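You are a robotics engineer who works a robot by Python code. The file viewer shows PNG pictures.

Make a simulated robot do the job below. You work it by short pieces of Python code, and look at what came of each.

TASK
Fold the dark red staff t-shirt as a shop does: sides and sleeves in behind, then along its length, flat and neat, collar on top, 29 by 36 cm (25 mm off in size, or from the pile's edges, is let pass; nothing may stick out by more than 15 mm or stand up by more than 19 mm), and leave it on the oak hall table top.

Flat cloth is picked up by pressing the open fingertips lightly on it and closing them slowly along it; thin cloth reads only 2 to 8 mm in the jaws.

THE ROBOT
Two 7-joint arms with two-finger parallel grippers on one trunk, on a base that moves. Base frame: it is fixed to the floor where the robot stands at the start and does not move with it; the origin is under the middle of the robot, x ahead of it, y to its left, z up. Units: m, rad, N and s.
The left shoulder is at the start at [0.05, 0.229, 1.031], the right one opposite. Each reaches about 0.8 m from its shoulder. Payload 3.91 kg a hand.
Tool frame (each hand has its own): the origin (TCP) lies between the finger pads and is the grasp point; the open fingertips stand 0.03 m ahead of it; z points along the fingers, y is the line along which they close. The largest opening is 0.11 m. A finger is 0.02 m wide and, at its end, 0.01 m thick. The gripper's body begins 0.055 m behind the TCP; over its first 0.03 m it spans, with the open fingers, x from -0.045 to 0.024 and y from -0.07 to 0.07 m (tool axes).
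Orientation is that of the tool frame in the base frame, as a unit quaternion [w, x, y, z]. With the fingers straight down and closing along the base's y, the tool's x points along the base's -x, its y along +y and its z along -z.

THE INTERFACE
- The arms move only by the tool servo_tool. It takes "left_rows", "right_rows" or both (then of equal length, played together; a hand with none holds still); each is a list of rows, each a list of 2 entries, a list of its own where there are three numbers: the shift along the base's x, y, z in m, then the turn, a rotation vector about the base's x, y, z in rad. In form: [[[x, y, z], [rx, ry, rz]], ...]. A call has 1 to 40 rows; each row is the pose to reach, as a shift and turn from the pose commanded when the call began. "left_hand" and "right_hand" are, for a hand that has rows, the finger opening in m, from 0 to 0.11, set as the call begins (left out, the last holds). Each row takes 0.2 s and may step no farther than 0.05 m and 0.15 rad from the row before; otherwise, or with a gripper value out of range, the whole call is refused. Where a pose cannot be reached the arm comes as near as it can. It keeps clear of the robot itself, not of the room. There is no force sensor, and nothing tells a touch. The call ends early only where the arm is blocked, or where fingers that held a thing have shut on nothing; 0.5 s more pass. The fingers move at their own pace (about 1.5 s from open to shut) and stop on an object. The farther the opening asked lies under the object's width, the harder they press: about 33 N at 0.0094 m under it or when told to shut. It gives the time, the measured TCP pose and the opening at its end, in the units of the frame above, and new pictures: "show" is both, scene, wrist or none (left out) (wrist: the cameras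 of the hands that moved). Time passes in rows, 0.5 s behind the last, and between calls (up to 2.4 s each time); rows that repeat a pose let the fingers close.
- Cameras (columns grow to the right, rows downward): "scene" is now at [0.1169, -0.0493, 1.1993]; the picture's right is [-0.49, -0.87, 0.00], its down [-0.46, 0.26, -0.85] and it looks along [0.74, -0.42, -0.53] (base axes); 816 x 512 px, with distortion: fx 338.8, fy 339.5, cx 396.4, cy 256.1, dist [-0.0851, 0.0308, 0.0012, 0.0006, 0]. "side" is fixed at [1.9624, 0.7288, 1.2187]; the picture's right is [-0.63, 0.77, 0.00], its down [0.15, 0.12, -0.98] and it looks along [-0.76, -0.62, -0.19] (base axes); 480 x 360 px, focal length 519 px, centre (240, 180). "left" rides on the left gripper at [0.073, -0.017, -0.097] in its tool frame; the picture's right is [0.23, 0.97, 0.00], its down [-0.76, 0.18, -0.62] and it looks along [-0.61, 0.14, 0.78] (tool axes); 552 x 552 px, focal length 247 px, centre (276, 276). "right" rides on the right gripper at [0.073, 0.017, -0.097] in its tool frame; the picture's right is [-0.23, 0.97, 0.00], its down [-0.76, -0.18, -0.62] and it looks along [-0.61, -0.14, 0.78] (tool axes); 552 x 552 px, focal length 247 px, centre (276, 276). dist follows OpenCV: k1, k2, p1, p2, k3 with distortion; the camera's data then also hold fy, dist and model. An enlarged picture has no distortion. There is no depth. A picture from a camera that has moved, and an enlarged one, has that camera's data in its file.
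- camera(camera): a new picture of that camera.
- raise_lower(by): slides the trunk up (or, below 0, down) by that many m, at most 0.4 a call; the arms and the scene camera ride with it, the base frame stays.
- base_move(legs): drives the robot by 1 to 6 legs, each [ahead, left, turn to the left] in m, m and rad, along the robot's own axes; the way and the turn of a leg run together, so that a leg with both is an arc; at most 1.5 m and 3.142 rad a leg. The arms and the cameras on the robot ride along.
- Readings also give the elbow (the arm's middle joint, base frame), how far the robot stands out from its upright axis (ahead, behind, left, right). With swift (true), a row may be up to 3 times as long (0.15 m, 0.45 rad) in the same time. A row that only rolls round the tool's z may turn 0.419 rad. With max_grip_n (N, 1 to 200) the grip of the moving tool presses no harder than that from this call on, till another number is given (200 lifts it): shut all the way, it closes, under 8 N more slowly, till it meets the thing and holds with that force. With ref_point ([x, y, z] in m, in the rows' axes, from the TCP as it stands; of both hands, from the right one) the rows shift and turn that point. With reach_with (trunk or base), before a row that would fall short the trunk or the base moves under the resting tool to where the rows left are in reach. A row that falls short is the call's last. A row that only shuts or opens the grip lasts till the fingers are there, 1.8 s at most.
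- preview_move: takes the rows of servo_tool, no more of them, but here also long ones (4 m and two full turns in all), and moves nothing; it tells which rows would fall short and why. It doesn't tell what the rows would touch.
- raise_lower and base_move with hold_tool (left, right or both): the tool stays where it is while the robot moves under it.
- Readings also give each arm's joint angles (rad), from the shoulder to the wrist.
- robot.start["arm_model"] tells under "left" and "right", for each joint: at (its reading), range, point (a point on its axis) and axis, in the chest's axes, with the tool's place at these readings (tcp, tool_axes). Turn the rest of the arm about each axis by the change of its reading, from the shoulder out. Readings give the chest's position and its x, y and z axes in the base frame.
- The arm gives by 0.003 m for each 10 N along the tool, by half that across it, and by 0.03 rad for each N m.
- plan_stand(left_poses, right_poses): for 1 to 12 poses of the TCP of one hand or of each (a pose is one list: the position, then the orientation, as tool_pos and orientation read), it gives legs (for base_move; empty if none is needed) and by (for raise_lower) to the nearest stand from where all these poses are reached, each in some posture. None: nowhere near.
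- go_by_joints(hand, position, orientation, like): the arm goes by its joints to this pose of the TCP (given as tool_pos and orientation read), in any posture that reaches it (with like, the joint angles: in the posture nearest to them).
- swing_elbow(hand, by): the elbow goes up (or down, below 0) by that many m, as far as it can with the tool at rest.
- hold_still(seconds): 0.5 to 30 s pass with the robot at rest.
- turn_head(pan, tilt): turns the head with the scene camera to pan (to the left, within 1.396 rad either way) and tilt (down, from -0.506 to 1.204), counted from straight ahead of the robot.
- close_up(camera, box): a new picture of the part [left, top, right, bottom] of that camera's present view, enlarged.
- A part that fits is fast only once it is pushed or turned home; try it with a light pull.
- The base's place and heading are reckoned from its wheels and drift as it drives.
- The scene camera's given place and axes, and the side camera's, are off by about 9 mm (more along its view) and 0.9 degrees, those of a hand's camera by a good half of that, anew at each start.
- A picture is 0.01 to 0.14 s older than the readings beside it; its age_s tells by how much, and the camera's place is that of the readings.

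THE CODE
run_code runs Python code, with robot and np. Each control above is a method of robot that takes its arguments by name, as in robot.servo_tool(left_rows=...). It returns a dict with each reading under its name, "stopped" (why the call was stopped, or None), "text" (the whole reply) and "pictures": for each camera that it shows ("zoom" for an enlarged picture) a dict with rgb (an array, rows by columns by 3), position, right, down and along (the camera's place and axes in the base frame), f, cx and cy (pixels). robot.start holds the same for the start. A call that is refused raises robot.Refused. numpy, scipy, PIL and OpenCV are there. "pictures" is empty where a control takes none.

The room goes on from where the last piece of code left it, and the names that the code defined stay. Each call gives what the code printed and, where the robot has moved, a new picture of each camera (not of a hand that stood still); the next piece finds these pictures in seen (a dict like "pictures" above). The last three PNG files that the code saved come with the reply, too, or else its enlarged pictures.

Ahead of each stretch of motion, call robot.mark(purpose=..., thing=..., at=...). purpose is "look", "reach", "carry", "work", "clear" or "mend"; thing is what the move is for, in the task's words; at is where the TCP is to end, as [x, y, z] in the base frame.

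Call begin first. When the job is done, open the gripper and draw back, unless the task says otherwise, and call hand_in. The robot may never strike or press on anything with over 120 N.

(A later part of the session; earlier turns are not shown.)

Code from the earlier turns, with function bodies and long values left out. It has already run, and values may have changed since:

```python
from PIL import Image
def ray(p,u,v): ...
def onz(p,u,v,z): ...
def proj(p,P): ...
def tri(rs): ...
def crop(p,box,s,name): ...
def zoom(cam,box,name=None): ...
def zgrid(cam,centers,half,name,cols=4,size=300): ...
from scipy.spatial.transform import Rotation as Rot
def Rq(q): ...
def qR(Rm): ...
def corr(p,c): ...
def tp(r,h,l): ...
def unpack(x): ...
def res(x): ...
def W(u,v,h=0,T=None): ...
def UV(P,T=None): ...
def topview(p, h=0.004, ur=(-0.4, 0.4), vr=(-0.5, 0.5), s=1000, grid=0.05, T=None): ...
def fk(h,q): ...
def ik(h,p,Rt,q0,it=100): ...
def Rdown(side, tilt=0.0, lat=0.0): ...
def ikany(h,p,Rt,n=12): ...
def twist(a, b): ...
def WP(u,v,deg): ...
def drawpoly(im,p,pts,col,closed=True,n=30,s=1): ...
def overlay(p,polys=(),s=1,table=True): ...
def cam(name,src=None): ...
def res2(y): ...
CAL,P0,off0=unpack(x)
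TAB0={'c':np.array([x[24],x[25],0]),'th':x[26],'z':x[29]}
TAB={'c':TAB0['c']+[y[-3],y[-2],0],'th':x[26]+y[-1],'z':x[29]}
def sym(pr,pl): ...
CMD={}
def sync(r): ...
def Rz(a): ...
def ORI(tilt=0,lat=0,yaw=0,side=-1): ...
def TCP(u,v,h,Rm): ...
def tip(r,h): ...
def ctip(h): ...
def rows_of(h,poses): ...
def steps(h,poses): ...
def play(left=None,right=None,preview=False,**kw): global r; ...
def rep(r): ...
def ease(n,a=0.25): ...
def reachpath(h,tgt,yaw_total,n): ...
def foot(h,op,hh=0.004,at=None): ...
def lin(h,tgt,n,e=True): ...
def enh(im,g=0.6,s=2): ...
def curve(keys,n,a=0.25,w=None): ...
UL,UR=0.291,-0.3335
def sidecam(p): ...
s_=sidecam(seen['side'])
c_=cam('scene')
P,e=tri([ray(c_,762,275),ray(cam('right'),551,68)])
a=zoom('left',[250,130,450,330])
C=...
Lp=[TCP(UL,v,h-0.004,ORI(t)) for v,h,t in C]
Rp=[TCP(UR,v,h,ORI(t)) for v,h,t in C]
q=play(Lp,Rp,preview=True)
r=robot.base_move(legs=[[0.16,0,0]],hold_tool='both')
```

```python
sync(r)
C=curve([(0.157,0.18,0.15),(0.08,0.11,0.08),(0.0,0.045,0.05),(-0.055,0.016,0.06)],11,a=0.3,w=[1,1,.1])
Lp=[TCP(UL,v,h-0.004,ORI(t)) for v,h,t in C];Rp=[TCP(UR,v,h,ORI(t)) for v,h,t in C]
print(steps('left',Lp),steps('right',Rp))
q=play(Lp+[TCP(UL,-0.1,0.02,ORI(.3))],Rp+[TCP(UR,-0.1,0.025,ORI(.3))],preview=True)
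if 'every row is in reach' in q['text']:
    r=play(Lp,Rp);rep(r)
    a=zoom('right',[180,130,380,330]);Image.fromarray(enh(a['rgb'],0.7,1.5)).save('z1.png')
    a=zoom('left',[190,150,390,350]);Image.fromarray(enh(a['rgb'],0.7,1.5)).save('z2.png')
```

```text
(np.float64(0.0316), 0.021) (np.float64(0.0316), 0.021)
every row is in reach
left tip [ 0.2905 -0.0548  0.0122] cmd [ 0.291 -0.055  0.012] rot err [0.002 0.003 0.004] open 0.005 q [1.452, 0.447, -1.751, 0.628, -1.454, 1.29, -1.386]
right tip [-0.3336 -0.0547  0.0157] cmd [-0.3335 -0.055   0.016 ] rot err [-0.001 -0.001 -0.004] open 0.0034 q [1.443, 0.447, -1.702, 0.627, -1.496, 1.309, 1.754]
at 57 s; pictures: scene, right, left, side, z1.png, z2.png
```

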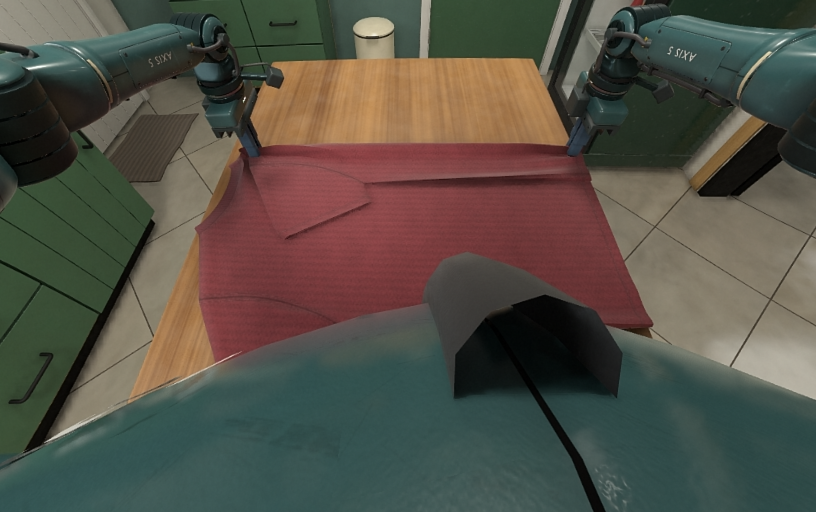

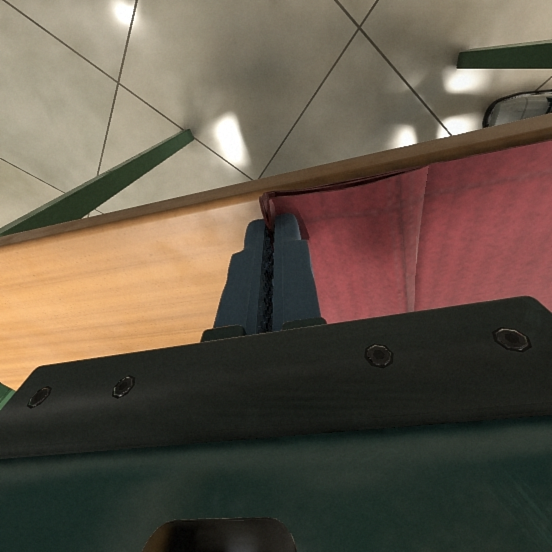

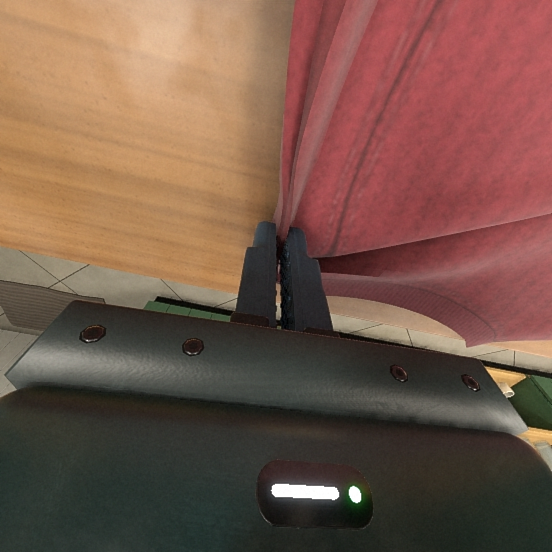

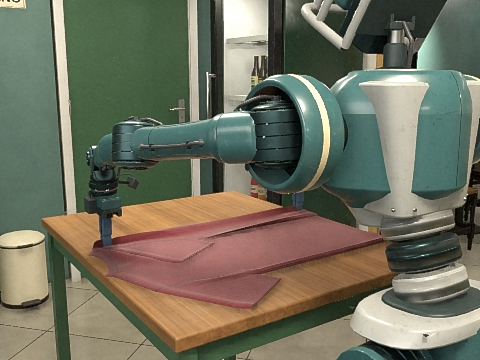

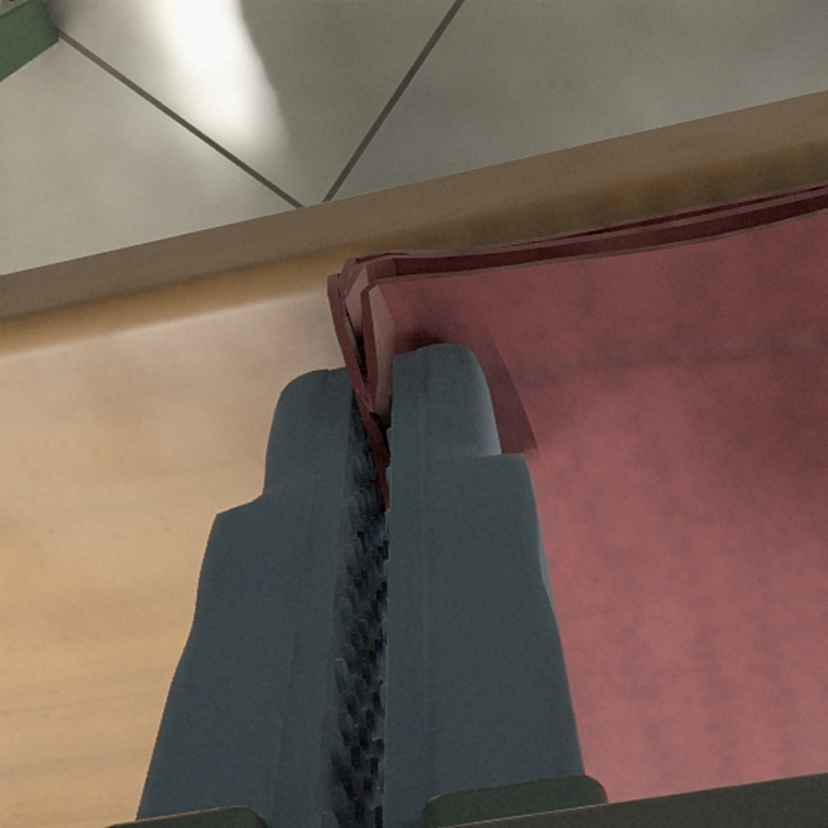

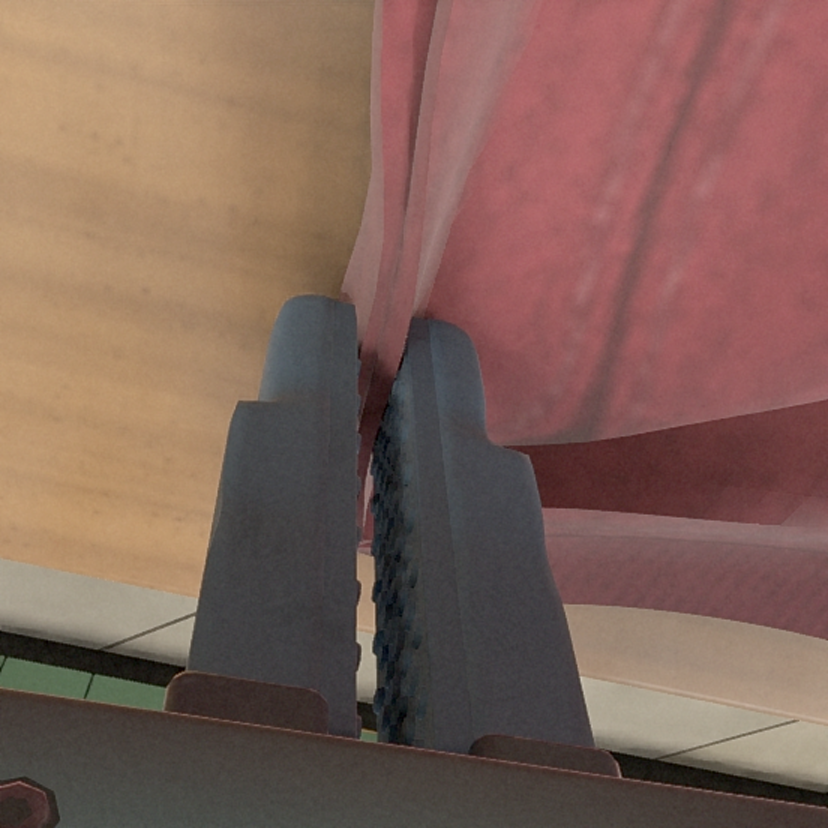

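```python
a=zoom('scene',[170,125,346,270],'z1.png')
a=zoom('side',[70,215,190,305]);Image.fromarray(enh(a['rgb'],0.9,2)).save('z2.png')
a=zoom('left',[280,170,550,440]);Image.fromarray(enh(a['rgb'],0.8,1.7)).save('z3.png')
```

```text
at 57 s; pictures: z1.png, z2.png, z3.png
```

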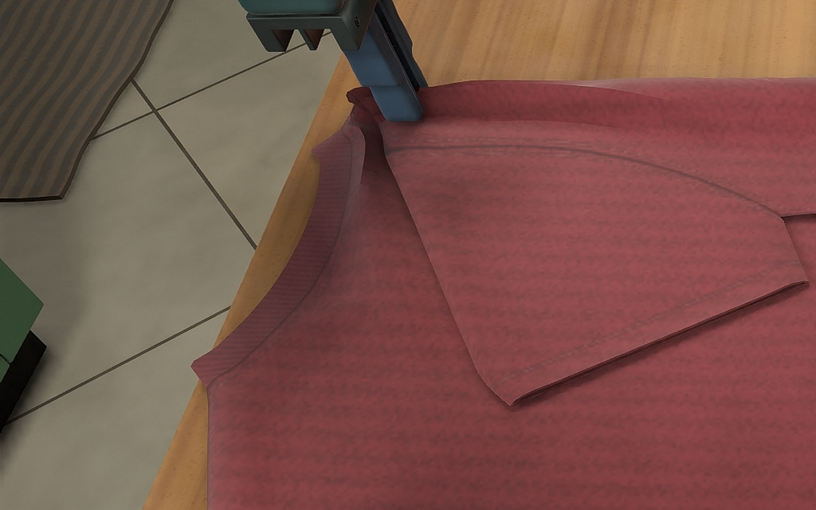

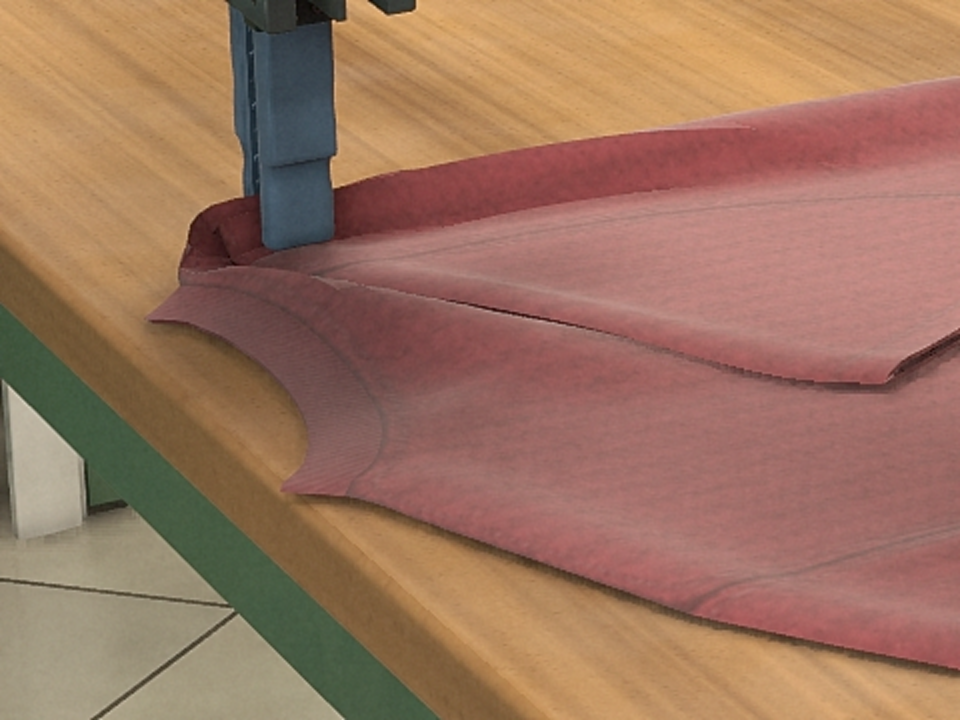

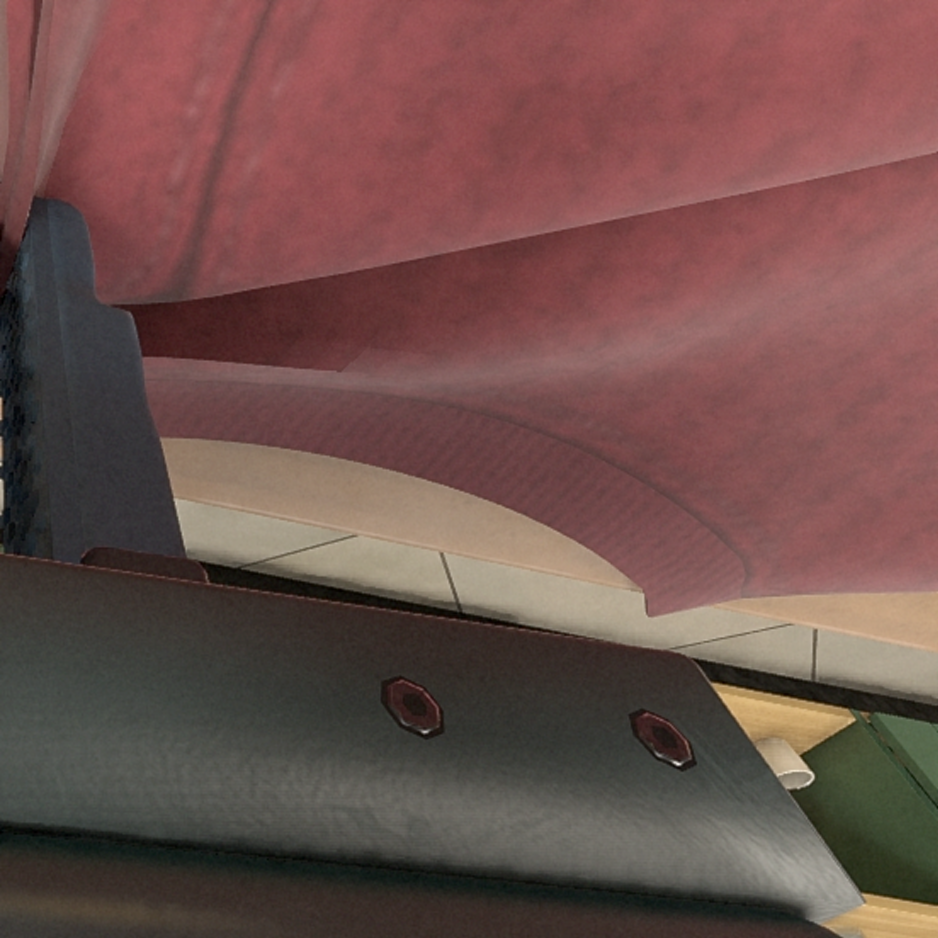

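```python
K=[(-0.060,0.017,0.09),(-0.069,0.019,0.14),(-0.078,0.021,0.19),(-0.087,0.023,0.24),(-0.094,0.025,0.27)]
Lp=[TCP(UL,v,h-0.004,ORI(t)) for v,h,t in K];Rp=[TCP(UR,v,h,ORI(t)) for v,h,t in K]
robot.mark(purpose='clear',thing='dark red staff t-shirt, first side fold',at=Rp[-1][0].tolist())
r=play(Lp,Rp,left_hand=0.06,right_hand=0.06);rep(r)
a=zoom('scene',[170,110,346,255],'z1.png')
a=zoom('side',[70,180,330,330]);Image.fromarray(enh(a['rgb'],0.9,2)).save('z2.png')
a=zoom('right',[180,130,440,390]);Image.fromarray(enh(a['rgb'],0.7,1.5)).save('z3.png')
```

```text
left tip [ 0.2905 -0.0938  0.0215] cmd [ 0.291 -0.094  0.021] rot err [-0.003  0.003  0.004] open 0.0598 q [1.461, 0.494, -1.747, 0.723, -1.531, 1.08, -1.316]
right tip [-0.334  -0.0941  0.0247] cmd [-0.3335 -0.094   0.025 ] rot err [ 0.002 -0.    -0.002] open 0.0598 q [1.447, 0.482, -1.695, 0.696, -1.564, 1.112, 1.805]
at 59 s; pictures: scene, right, left, side, z1.png, z2.png, z3.png
```

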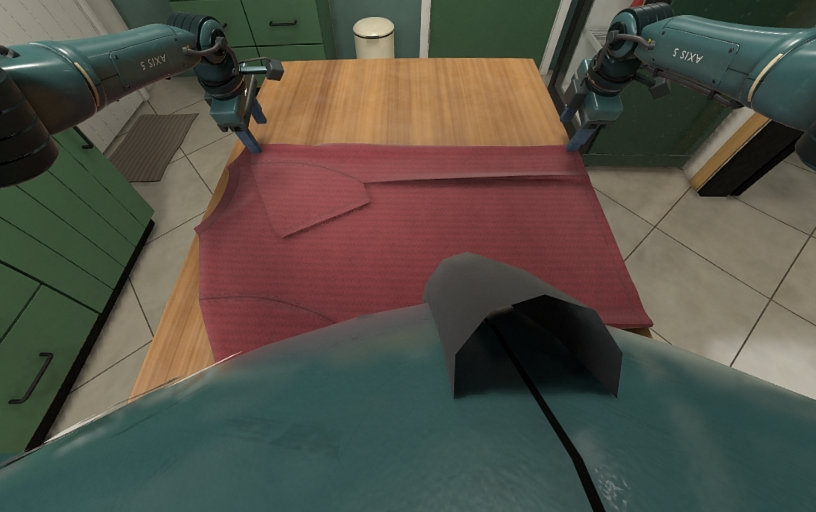

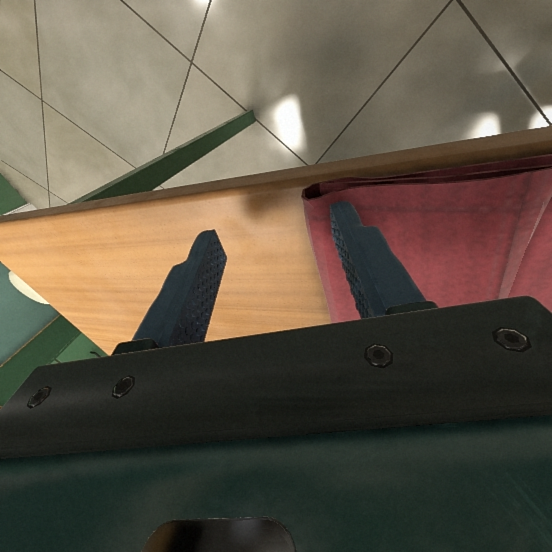

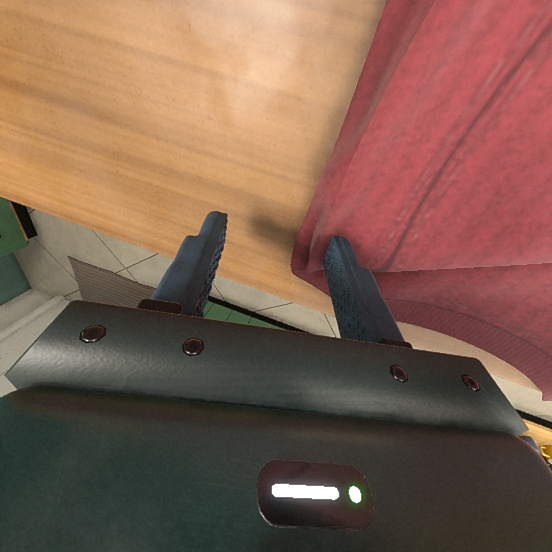

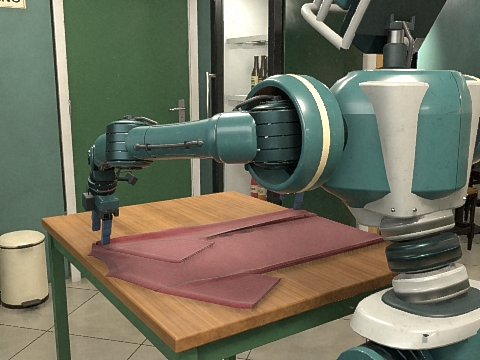

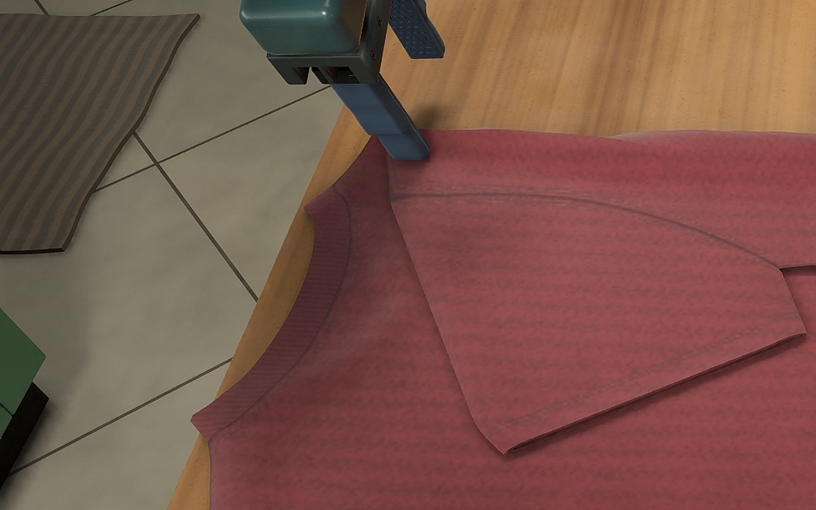

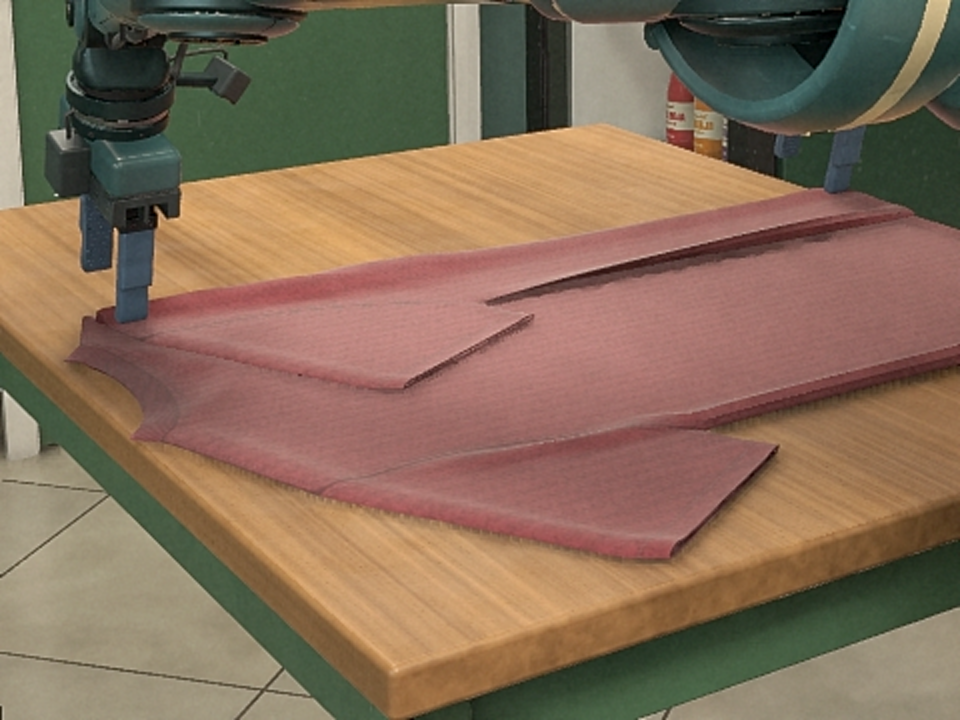

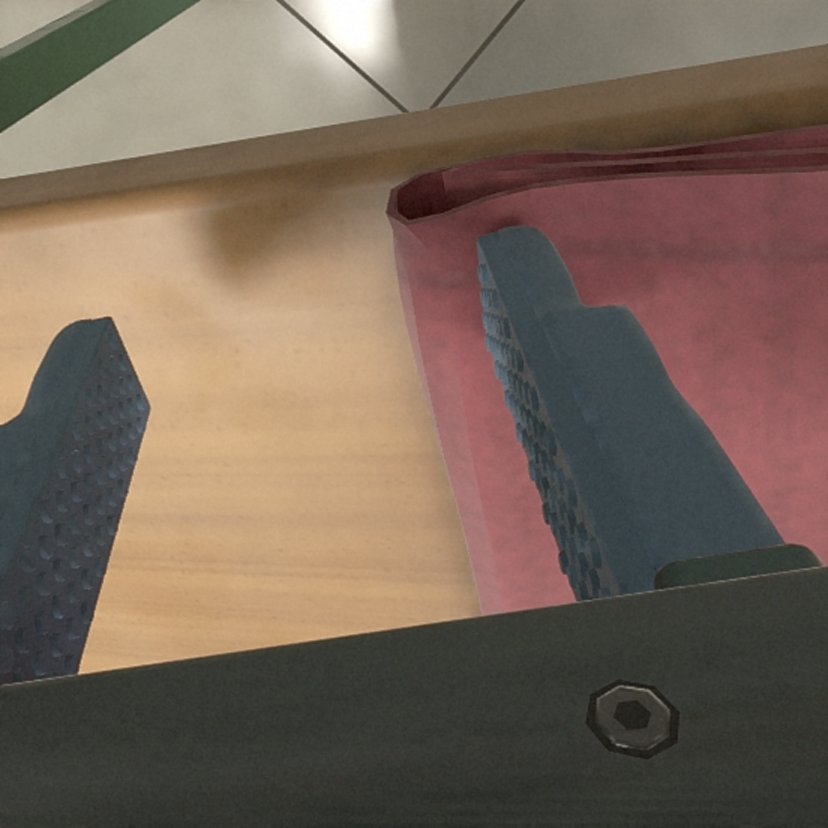

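```python
for nm,h,p_ in(('pinchL','left',[0.28,0.23,0.83-1.131]),('endL','left',[0.63,0.23,0.84-1.131]),('pinchR','right',[0.40,-0.275,0.83-1.131])):
    s=ikany(h,p_,Rdown(-1,0),6);print(nm,len(s),s[0].round(2) if s else None)
C=curve([(-0.094,0.025,0.27,0),(-0.088,0.06,0.24,0.03),(0.0,0.12,0.1,0.4),(0.17,0.14,0.0,1)],10,a=0.3,w=[1,1,.1,.05])
Lp=[TCP(UL+(0.235-UL)*s,v,h-0.004,ORI(t)) for v,h,t,s in C];Rp=[TCP(UR+(-0.30-UR)*s,v,h,ORI(t)) for v,h,t,s in C]
print(steps('left',Lp),steps('right',Rp))
robot.mark(purpose='reach',thing='dark red staff t-shirt, second sleeve tip and hem corner',at=TCP(0.17,0.40,0.004,ORI())[0].tolist())
r=play(Lp,Rp);rep(r)
a=np.array(r['robot x, y, heading']);leg=twist(a,WP(-0.06,0.69,-90));print(leg)
r=robot.base_move(legs=[leg]);sync(r);rep(r);print(UV(r['chest position']))
```

```text
pinchL 6 [ 1.98  0.94 -2.53  2.41 -1.9   0.98 -0.11]
endL 6 [ 1.59  0.27 -2.21  0.68 -1.04  1.21 -1.27]
pinchR 3 [ 2.01  0.86 -2.53  1.97 -1.52  0.9   2.53]
(np.float64(0.0405), 0.053) (np.float64(0.04), 0.053)
left tip [0.2346 0.17   0.1371] cmd [0.235 0.17  0.136] rot err [-0.006 -0.001 -0.003] open 0.0598 q [1.801, 1.033, -1.772, 1.986, -1.47, 1.522, -0.632]
right tip [-0.3004  0.1699  0.1402] cmd [-0.3   0.17  0.14] rot err [-0.004  0.003 -0.003] open 0.0598 q [1.782, 1.093, -1.738, 1.97, -1.477, 1.552, 2.442]
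[-0.10320313269898665, -0.044533143947794174, 0.0034587566403860848]
left tip [0.1915 0.274  0.1359] cmd [0.1915 0.274  0.1359] rot err [0. 0. 0.] open 0.0598 q [1.799, 1.033, -1.772, 1.986, -1.47, 1.52, -0.634]
right tip [-0.3435  0.2715  0.1399] cmd [-0.3435  0.2715  0.1399] rot err [0. 0. 0.] open 0.0598 q [1.782, 1.093, -1.738, 1.97, -1.475, 1.552, 2.442]
[-0.06565236  0.68908976  0.33302811]
at 63 s; pictures: scene, right, left, side
```

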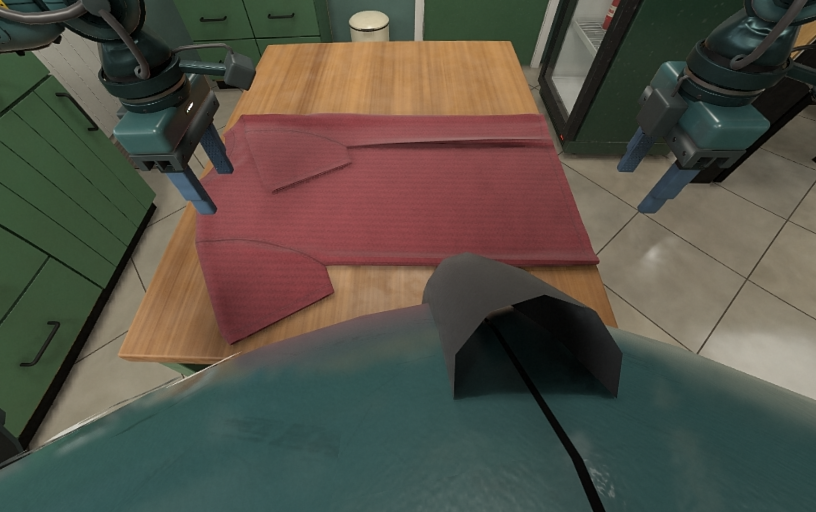

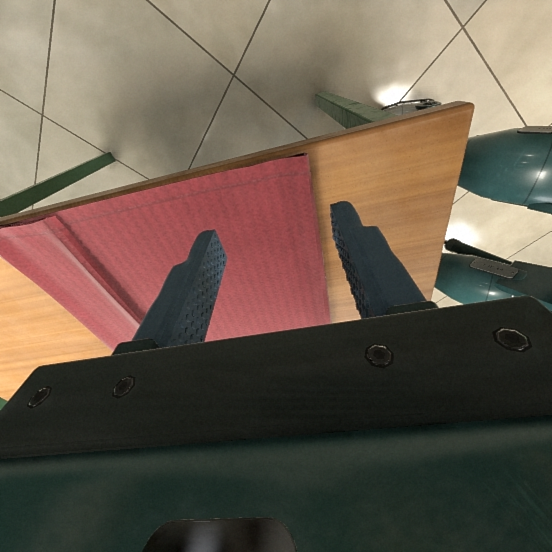

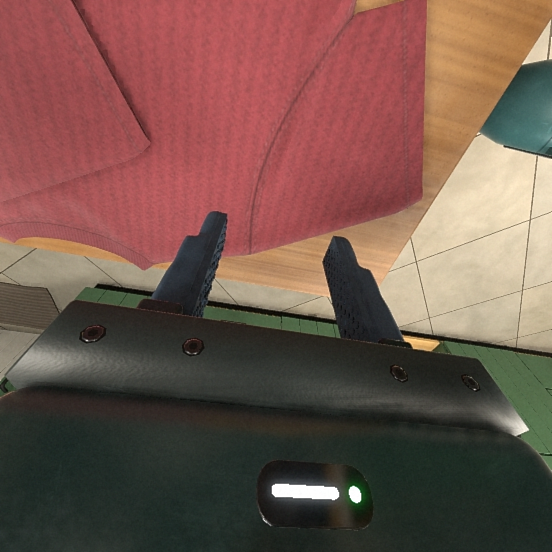

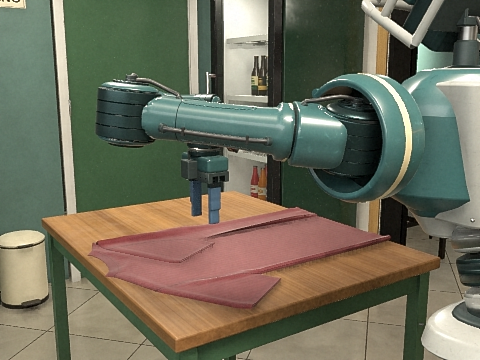

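```python
zs=corr(zoom('scene',[110,30,650,369]),CAL['scene'])
t1=topview(zs,h=0.007,ur=(-.40,.40),vr=(-.15,.5),s=1300)
t2=topview(cam('left'),h=0.007,ur=(-.0,.40),vr=(-.15,.5),s=1300);t3=topview(cam('right'),h=0.007,ur=(-.40,0),vr=(-.15,.5),s=1300)
Image.fromarray(np.hstack([t1,np.vstack([t2,t3])[:t1.shape[0]]])).save('z1.png')
a=zoom('side',[70,190,240,317]);b=zoom('side',[230,180,400,307]);Image.fromarray(enh(np.hstack([a['rgb'],b['rgb']]),0.9,1.8)).save('z2.png')
a=zoom('right',[220,110,360,250]);b=zoom('right',[0,170,140,310]);Image.fromarray(enh(np.hstack([b['rgb'],a['rgb']]),0.7,1.5)).save('z3.png')
```

```text
at 63 s; pictures: z1.png, z2.png, z3.png
```

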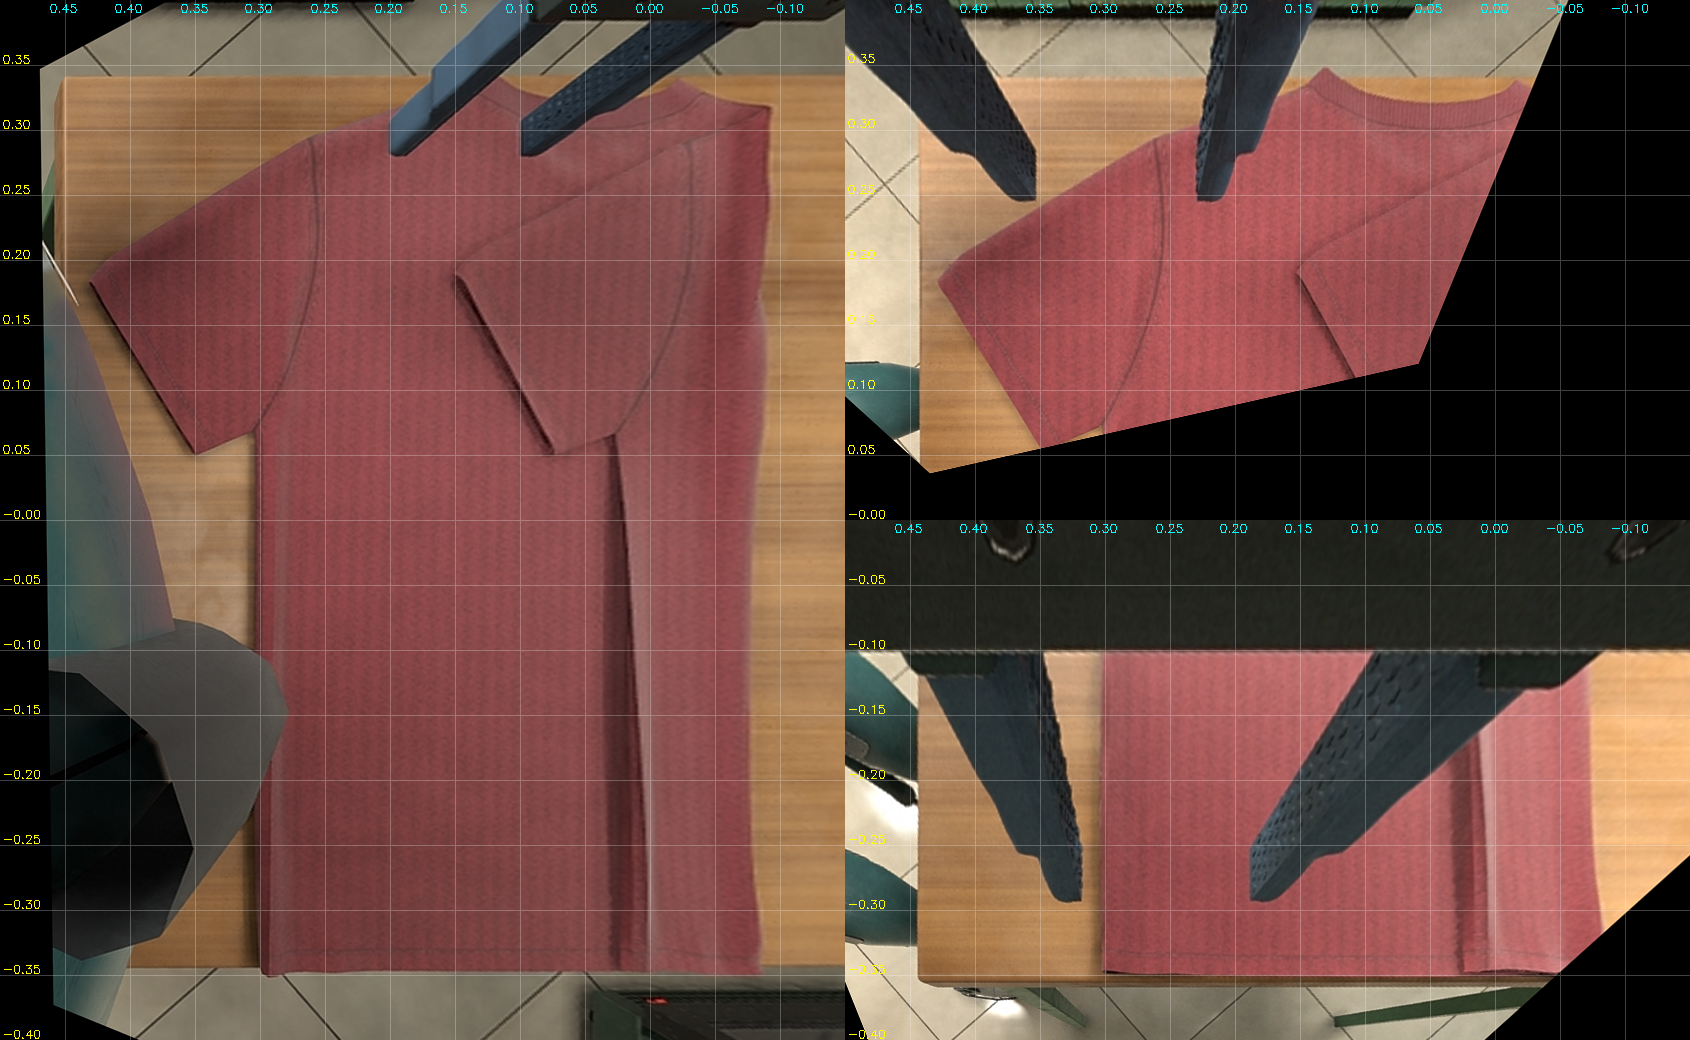

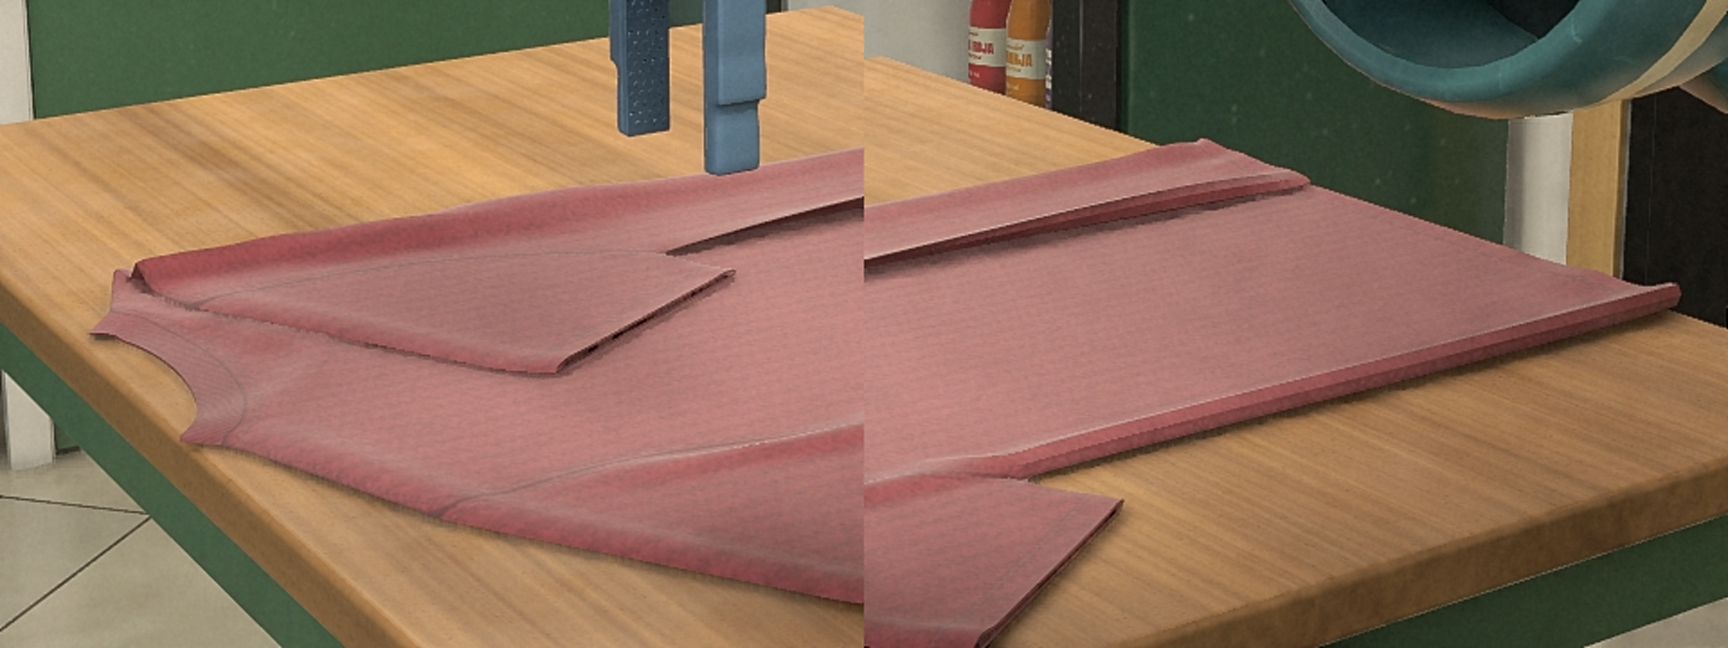

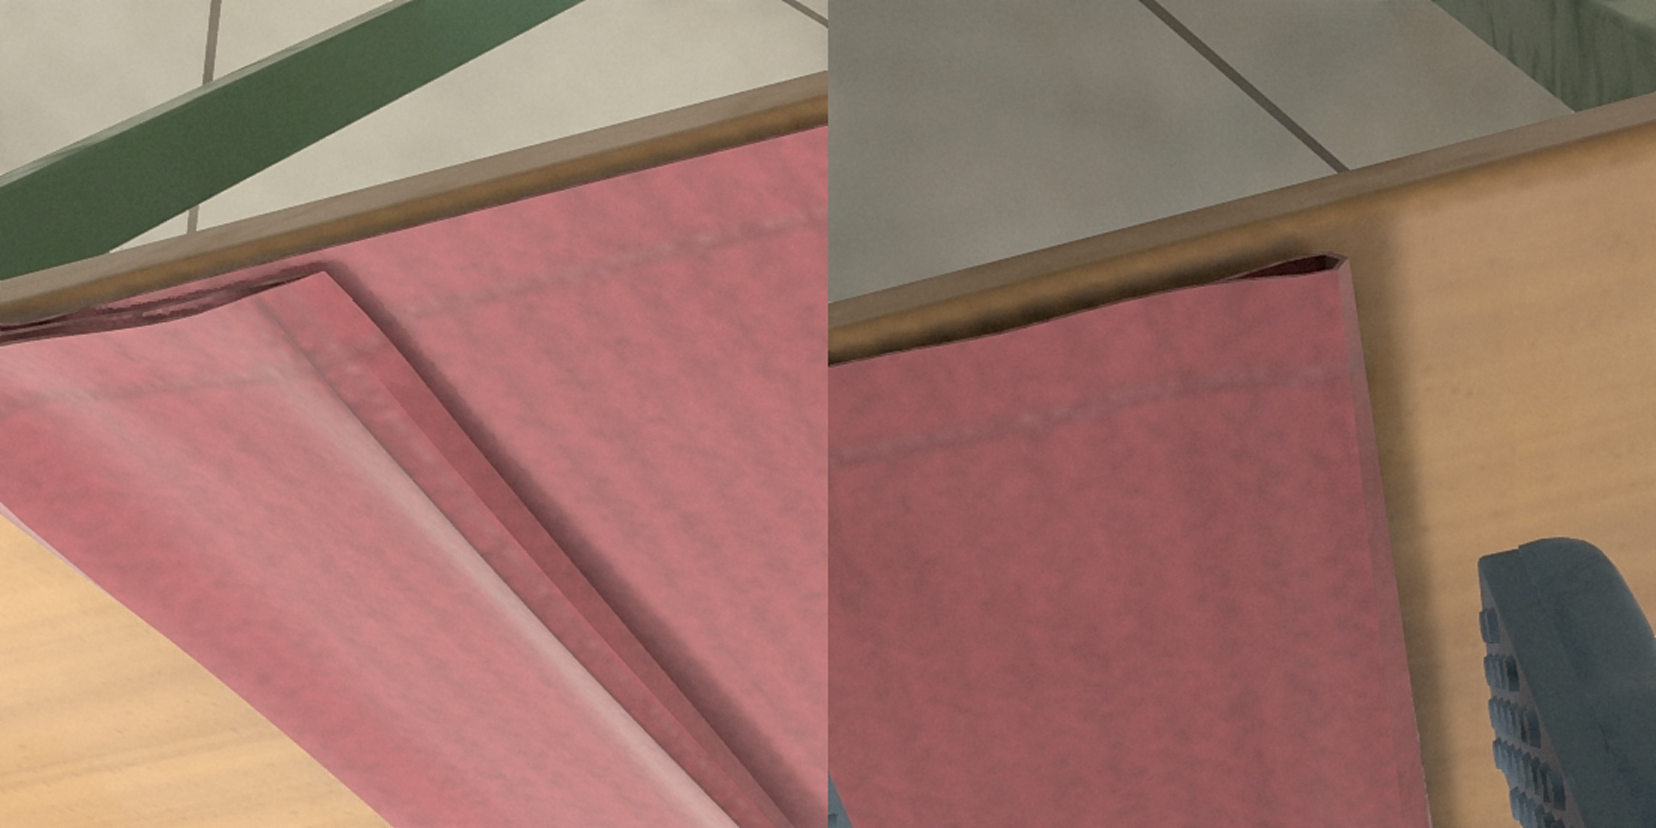

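```python
s_=sidecam(seen['side']);c_=cam('scene')
cur=dict(seen)
g1=zgrid('scene',[(242,116),(541,115),(273,192),(552,146),(597,262),(231,344),(347,148),(228,131)],10,'z1a.png')
g2=zgrid('side',[(95,242),(297,208),(179,263),(318,215),(390,237),(252,308),(202,239),(88,255)],10,'z1b.png')
Image.fromarray(np.vstack([np.array(Image.open('z1a.png')),np.array(Image.open('z1b.png'))])).save('z1.png')
Lq=[TCP(0.183,0.392,0.06,ORI()),TCP(0.183,0.392,0.0,ORI()),TCP(0.183,0.369,0.0,ORI()),TCP(0.183,0.215,0.14,ORI(-.2)),TCP(0.183,0.061,0.015,ORI()),TCP(0.183,0.0,0.025,ORI(.3))]
Rq_=[TCP(-0.33,0.291,0.06,ORI()),TCP(-0.33,0.291,0.0,ORI()),TCP(-0.33,0.268,0.0,ORI()),TCP(-0.33,0.215,0.055,ORI(-.3)),TCP(-0.33,0.162,0.022,ORI(-.42)),TCP(-0.33,0.12,0.03,ORI(-.1))]
q=play(Lq,Rq_,preview=True)
Image.open('z1.png').save('y1.png')
```

```text
every row is in reach
at 63 s; pictures: scene, side, z1b.png, z1.png, y1.png
```

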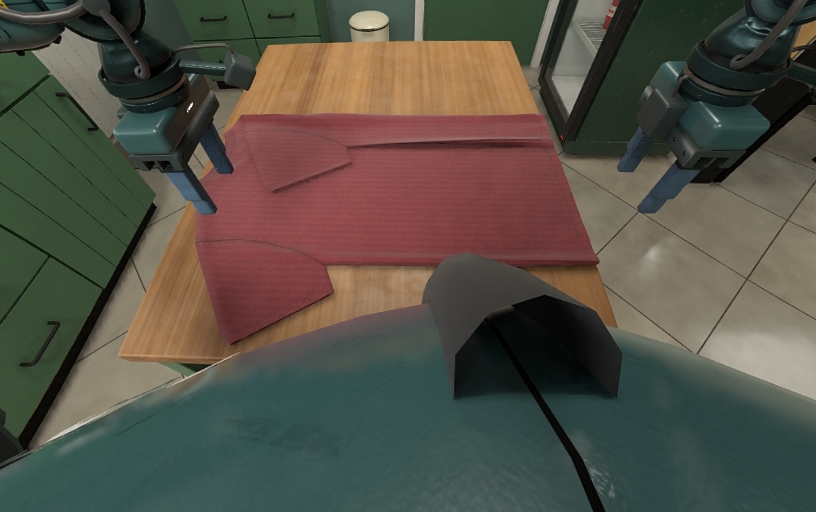

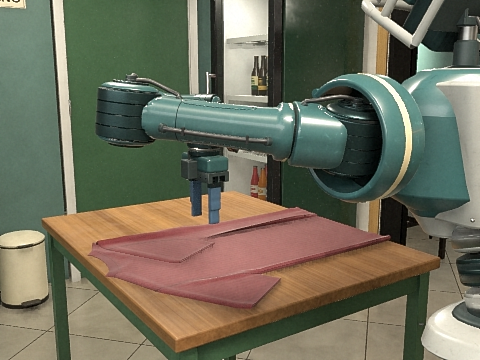

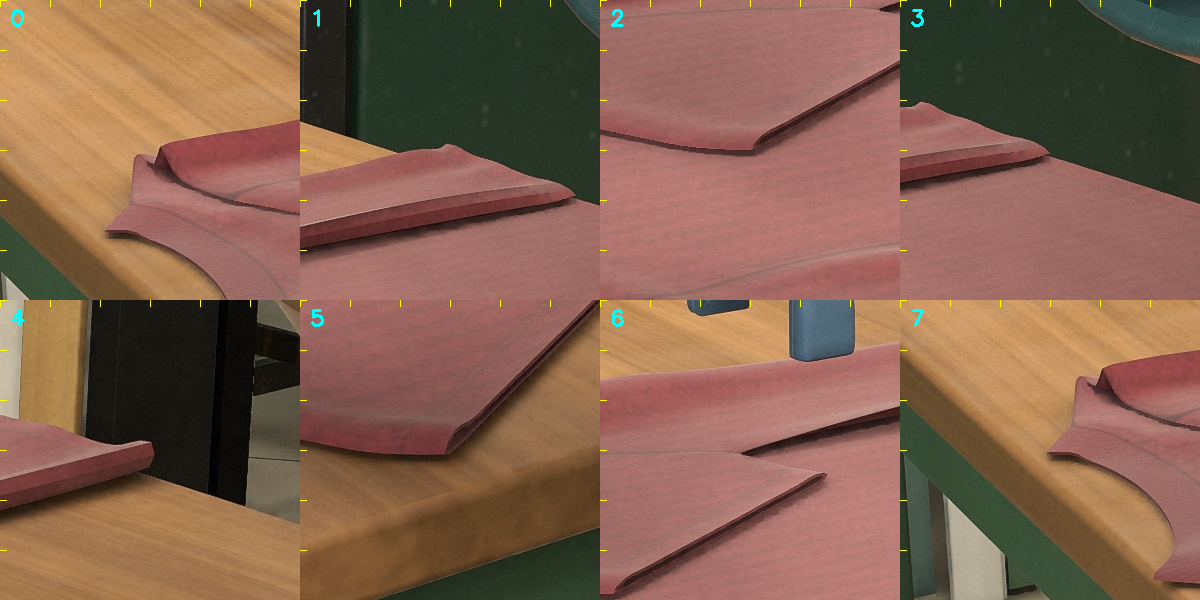

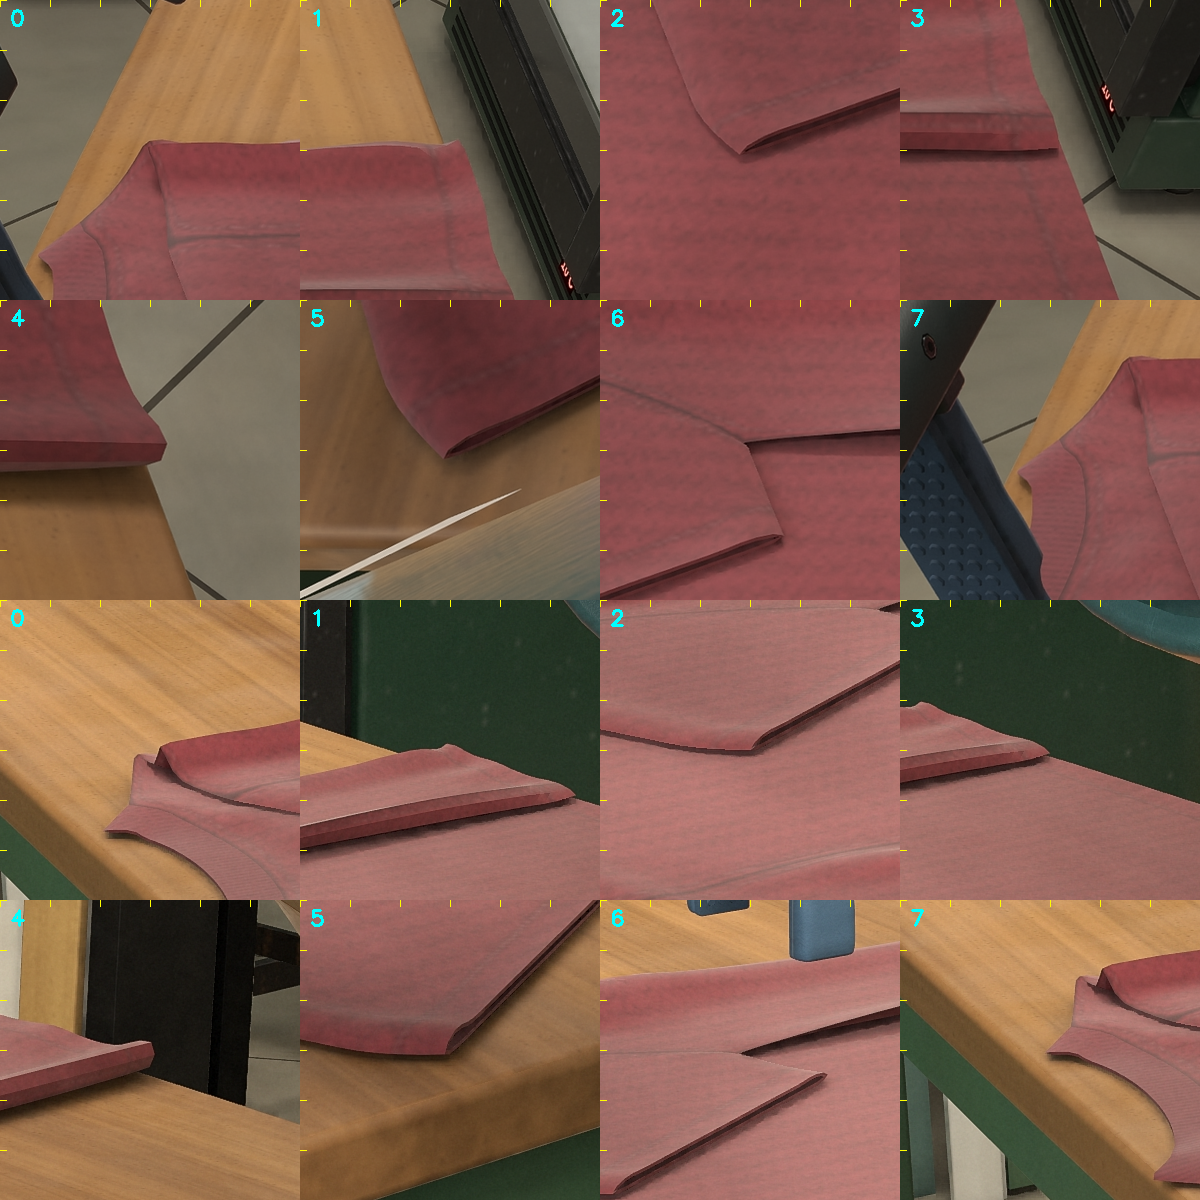

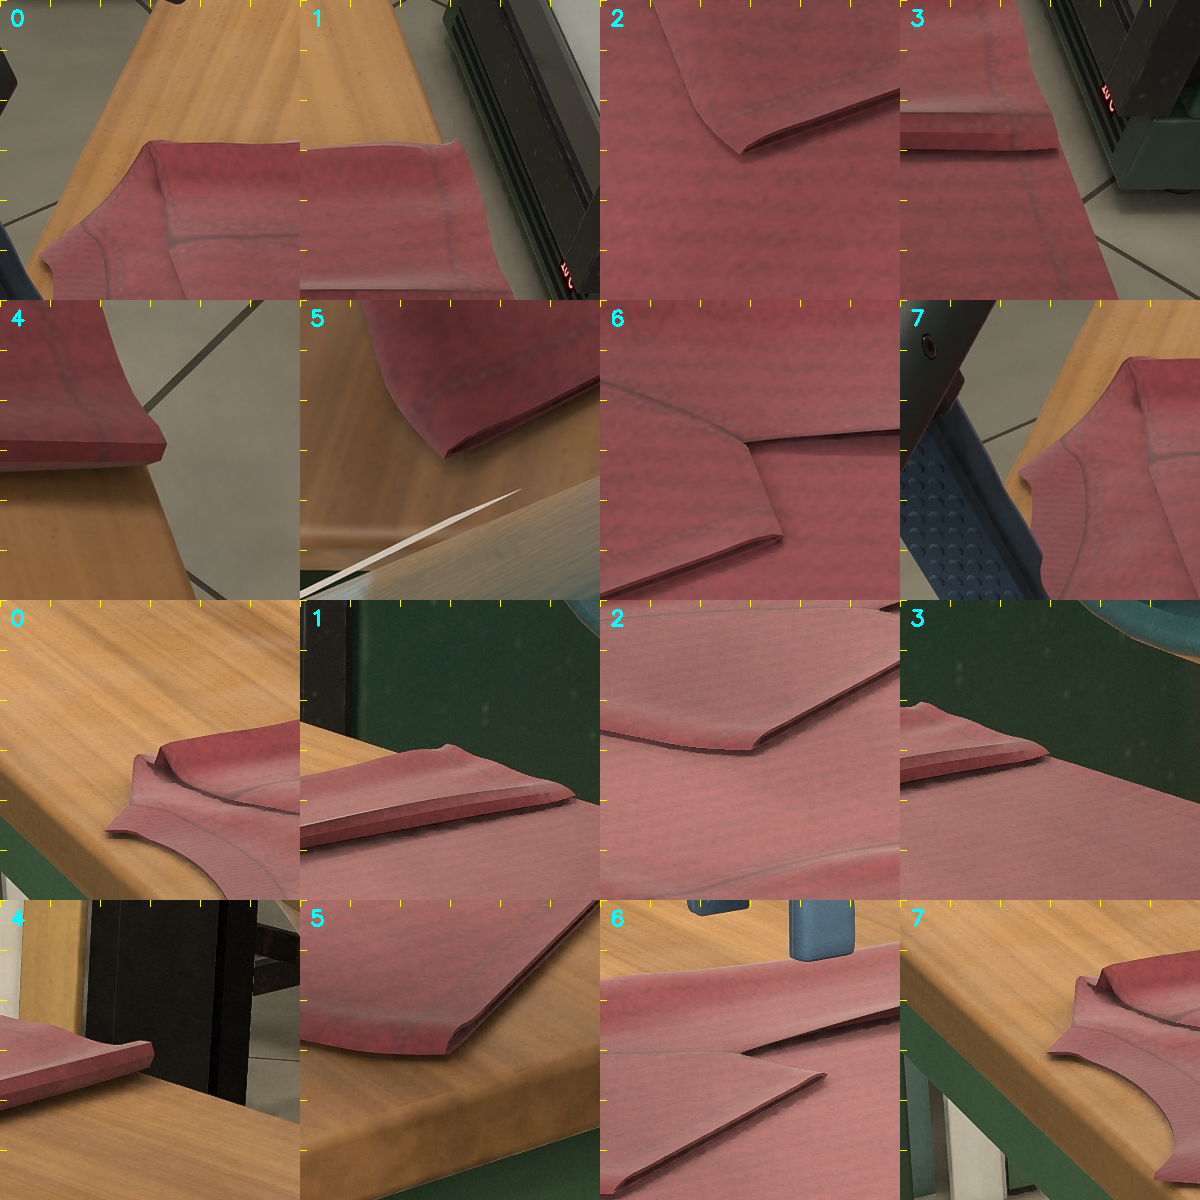

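```python
for n,i,a,b in(('shoulder corner',0,(150,141),(137,155)),('hem fold top',1,(161,141),(149,144)),('sleeve1 tip',2,(142,154),(152,149)),('flap hem corner',3,(158,148),(149,152)),('near hem',4,(167,143),(154,153)),('sleeve2 tip',5,(145,158),(147,153)),('armpit1',6,(148,145),(143,154)),('collar tip',7,(117,175),(146,152))):
    P,e=tri([ray(corr(g1[i],CAL['scene']),*a),ray(sidecam(g2[i]),*b)]);print(n,UV(P).round(4),np.round(e,4))
```

```text
shoulder corner [ 0.3113 -0.0822  0.0139] [0.0002 0.0002]
hem fold top [-0.3434 -0.0718  0.0163] [0.0003 0.0003]
sleeve1 tip [0.1894 0.1511 0.0069] [0. 0.]
flap hem corner [-0.3429  0.0274  0.0109] [0.0001 0.0001]
near hem [-0.3508  0.2965  0.0098] [0.0016 0.0016]
sleeve2 tip [0.1858 0.4309 0.0031] [0.0001 0.0001]
armpit1 [0.0652 0.0308 0.0082] [0.0004 0.0004]
collar tip [ 0.3436 -0.0254  0.0032] [0.0007 0.0007]
at 63 s; pictures: none, as the robot has not moved
```

```python
def glide(h,tgt,n):
    p0,R0=CMD[h];p1,R1=tgt;rv=Rot.from_matrix(R1@R0.T).as_rotvec()
    return [(p0+(p1-p0)*np.array([1-(1-s)**1.8,1-(1-s)**1.8,s]),Rot.from_rotvec(rv*(1-(1-s)**1.5)).as_matrix()@R0) for s in ease(n,0.3)]
Lp=glide('left',TCP(0.185,0.394,0.007,ORI()),8);Rp=glide('right',TCP(-0.331,0.289,0.011,ORI()),8)
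print(steps('left',Lp),steps('right',Rp))
r=play(Lp,Rp,left_hand=0.05,right_hand=0.05);rep(r)
a=zoom('right',[180,130,400,350]);b=zoom('left',[170,130,390,350]);Image.fromarray(enh(np.hstack([b['rgb'],a['rgb']]),0.8,1.5)).save('z1.png')
```

```text
(np.float64(0.034), 0.001) (np.float64(0.0211), 0.001)
left tip [0.1845 0.3948 0.0072] cmd [0.185 0.394 0.007] rot err [-0.004 -0.001  0.003] open 0.0499 q [1.545, 1.194, -1.993, 2.367, -1.911, 1.272, -0.344]
right tip [-0.3311  0.2897  0.0108] cmd [-0.331  0.289  0.011] rot err [-0.002  0.002  0.001] open 0.0497 q [1.536, 1.054, -1.876, 1.991, -1.731, 1.274, 2.536]
at 65 s; pictures: scene, right, left, side, z1.png
```

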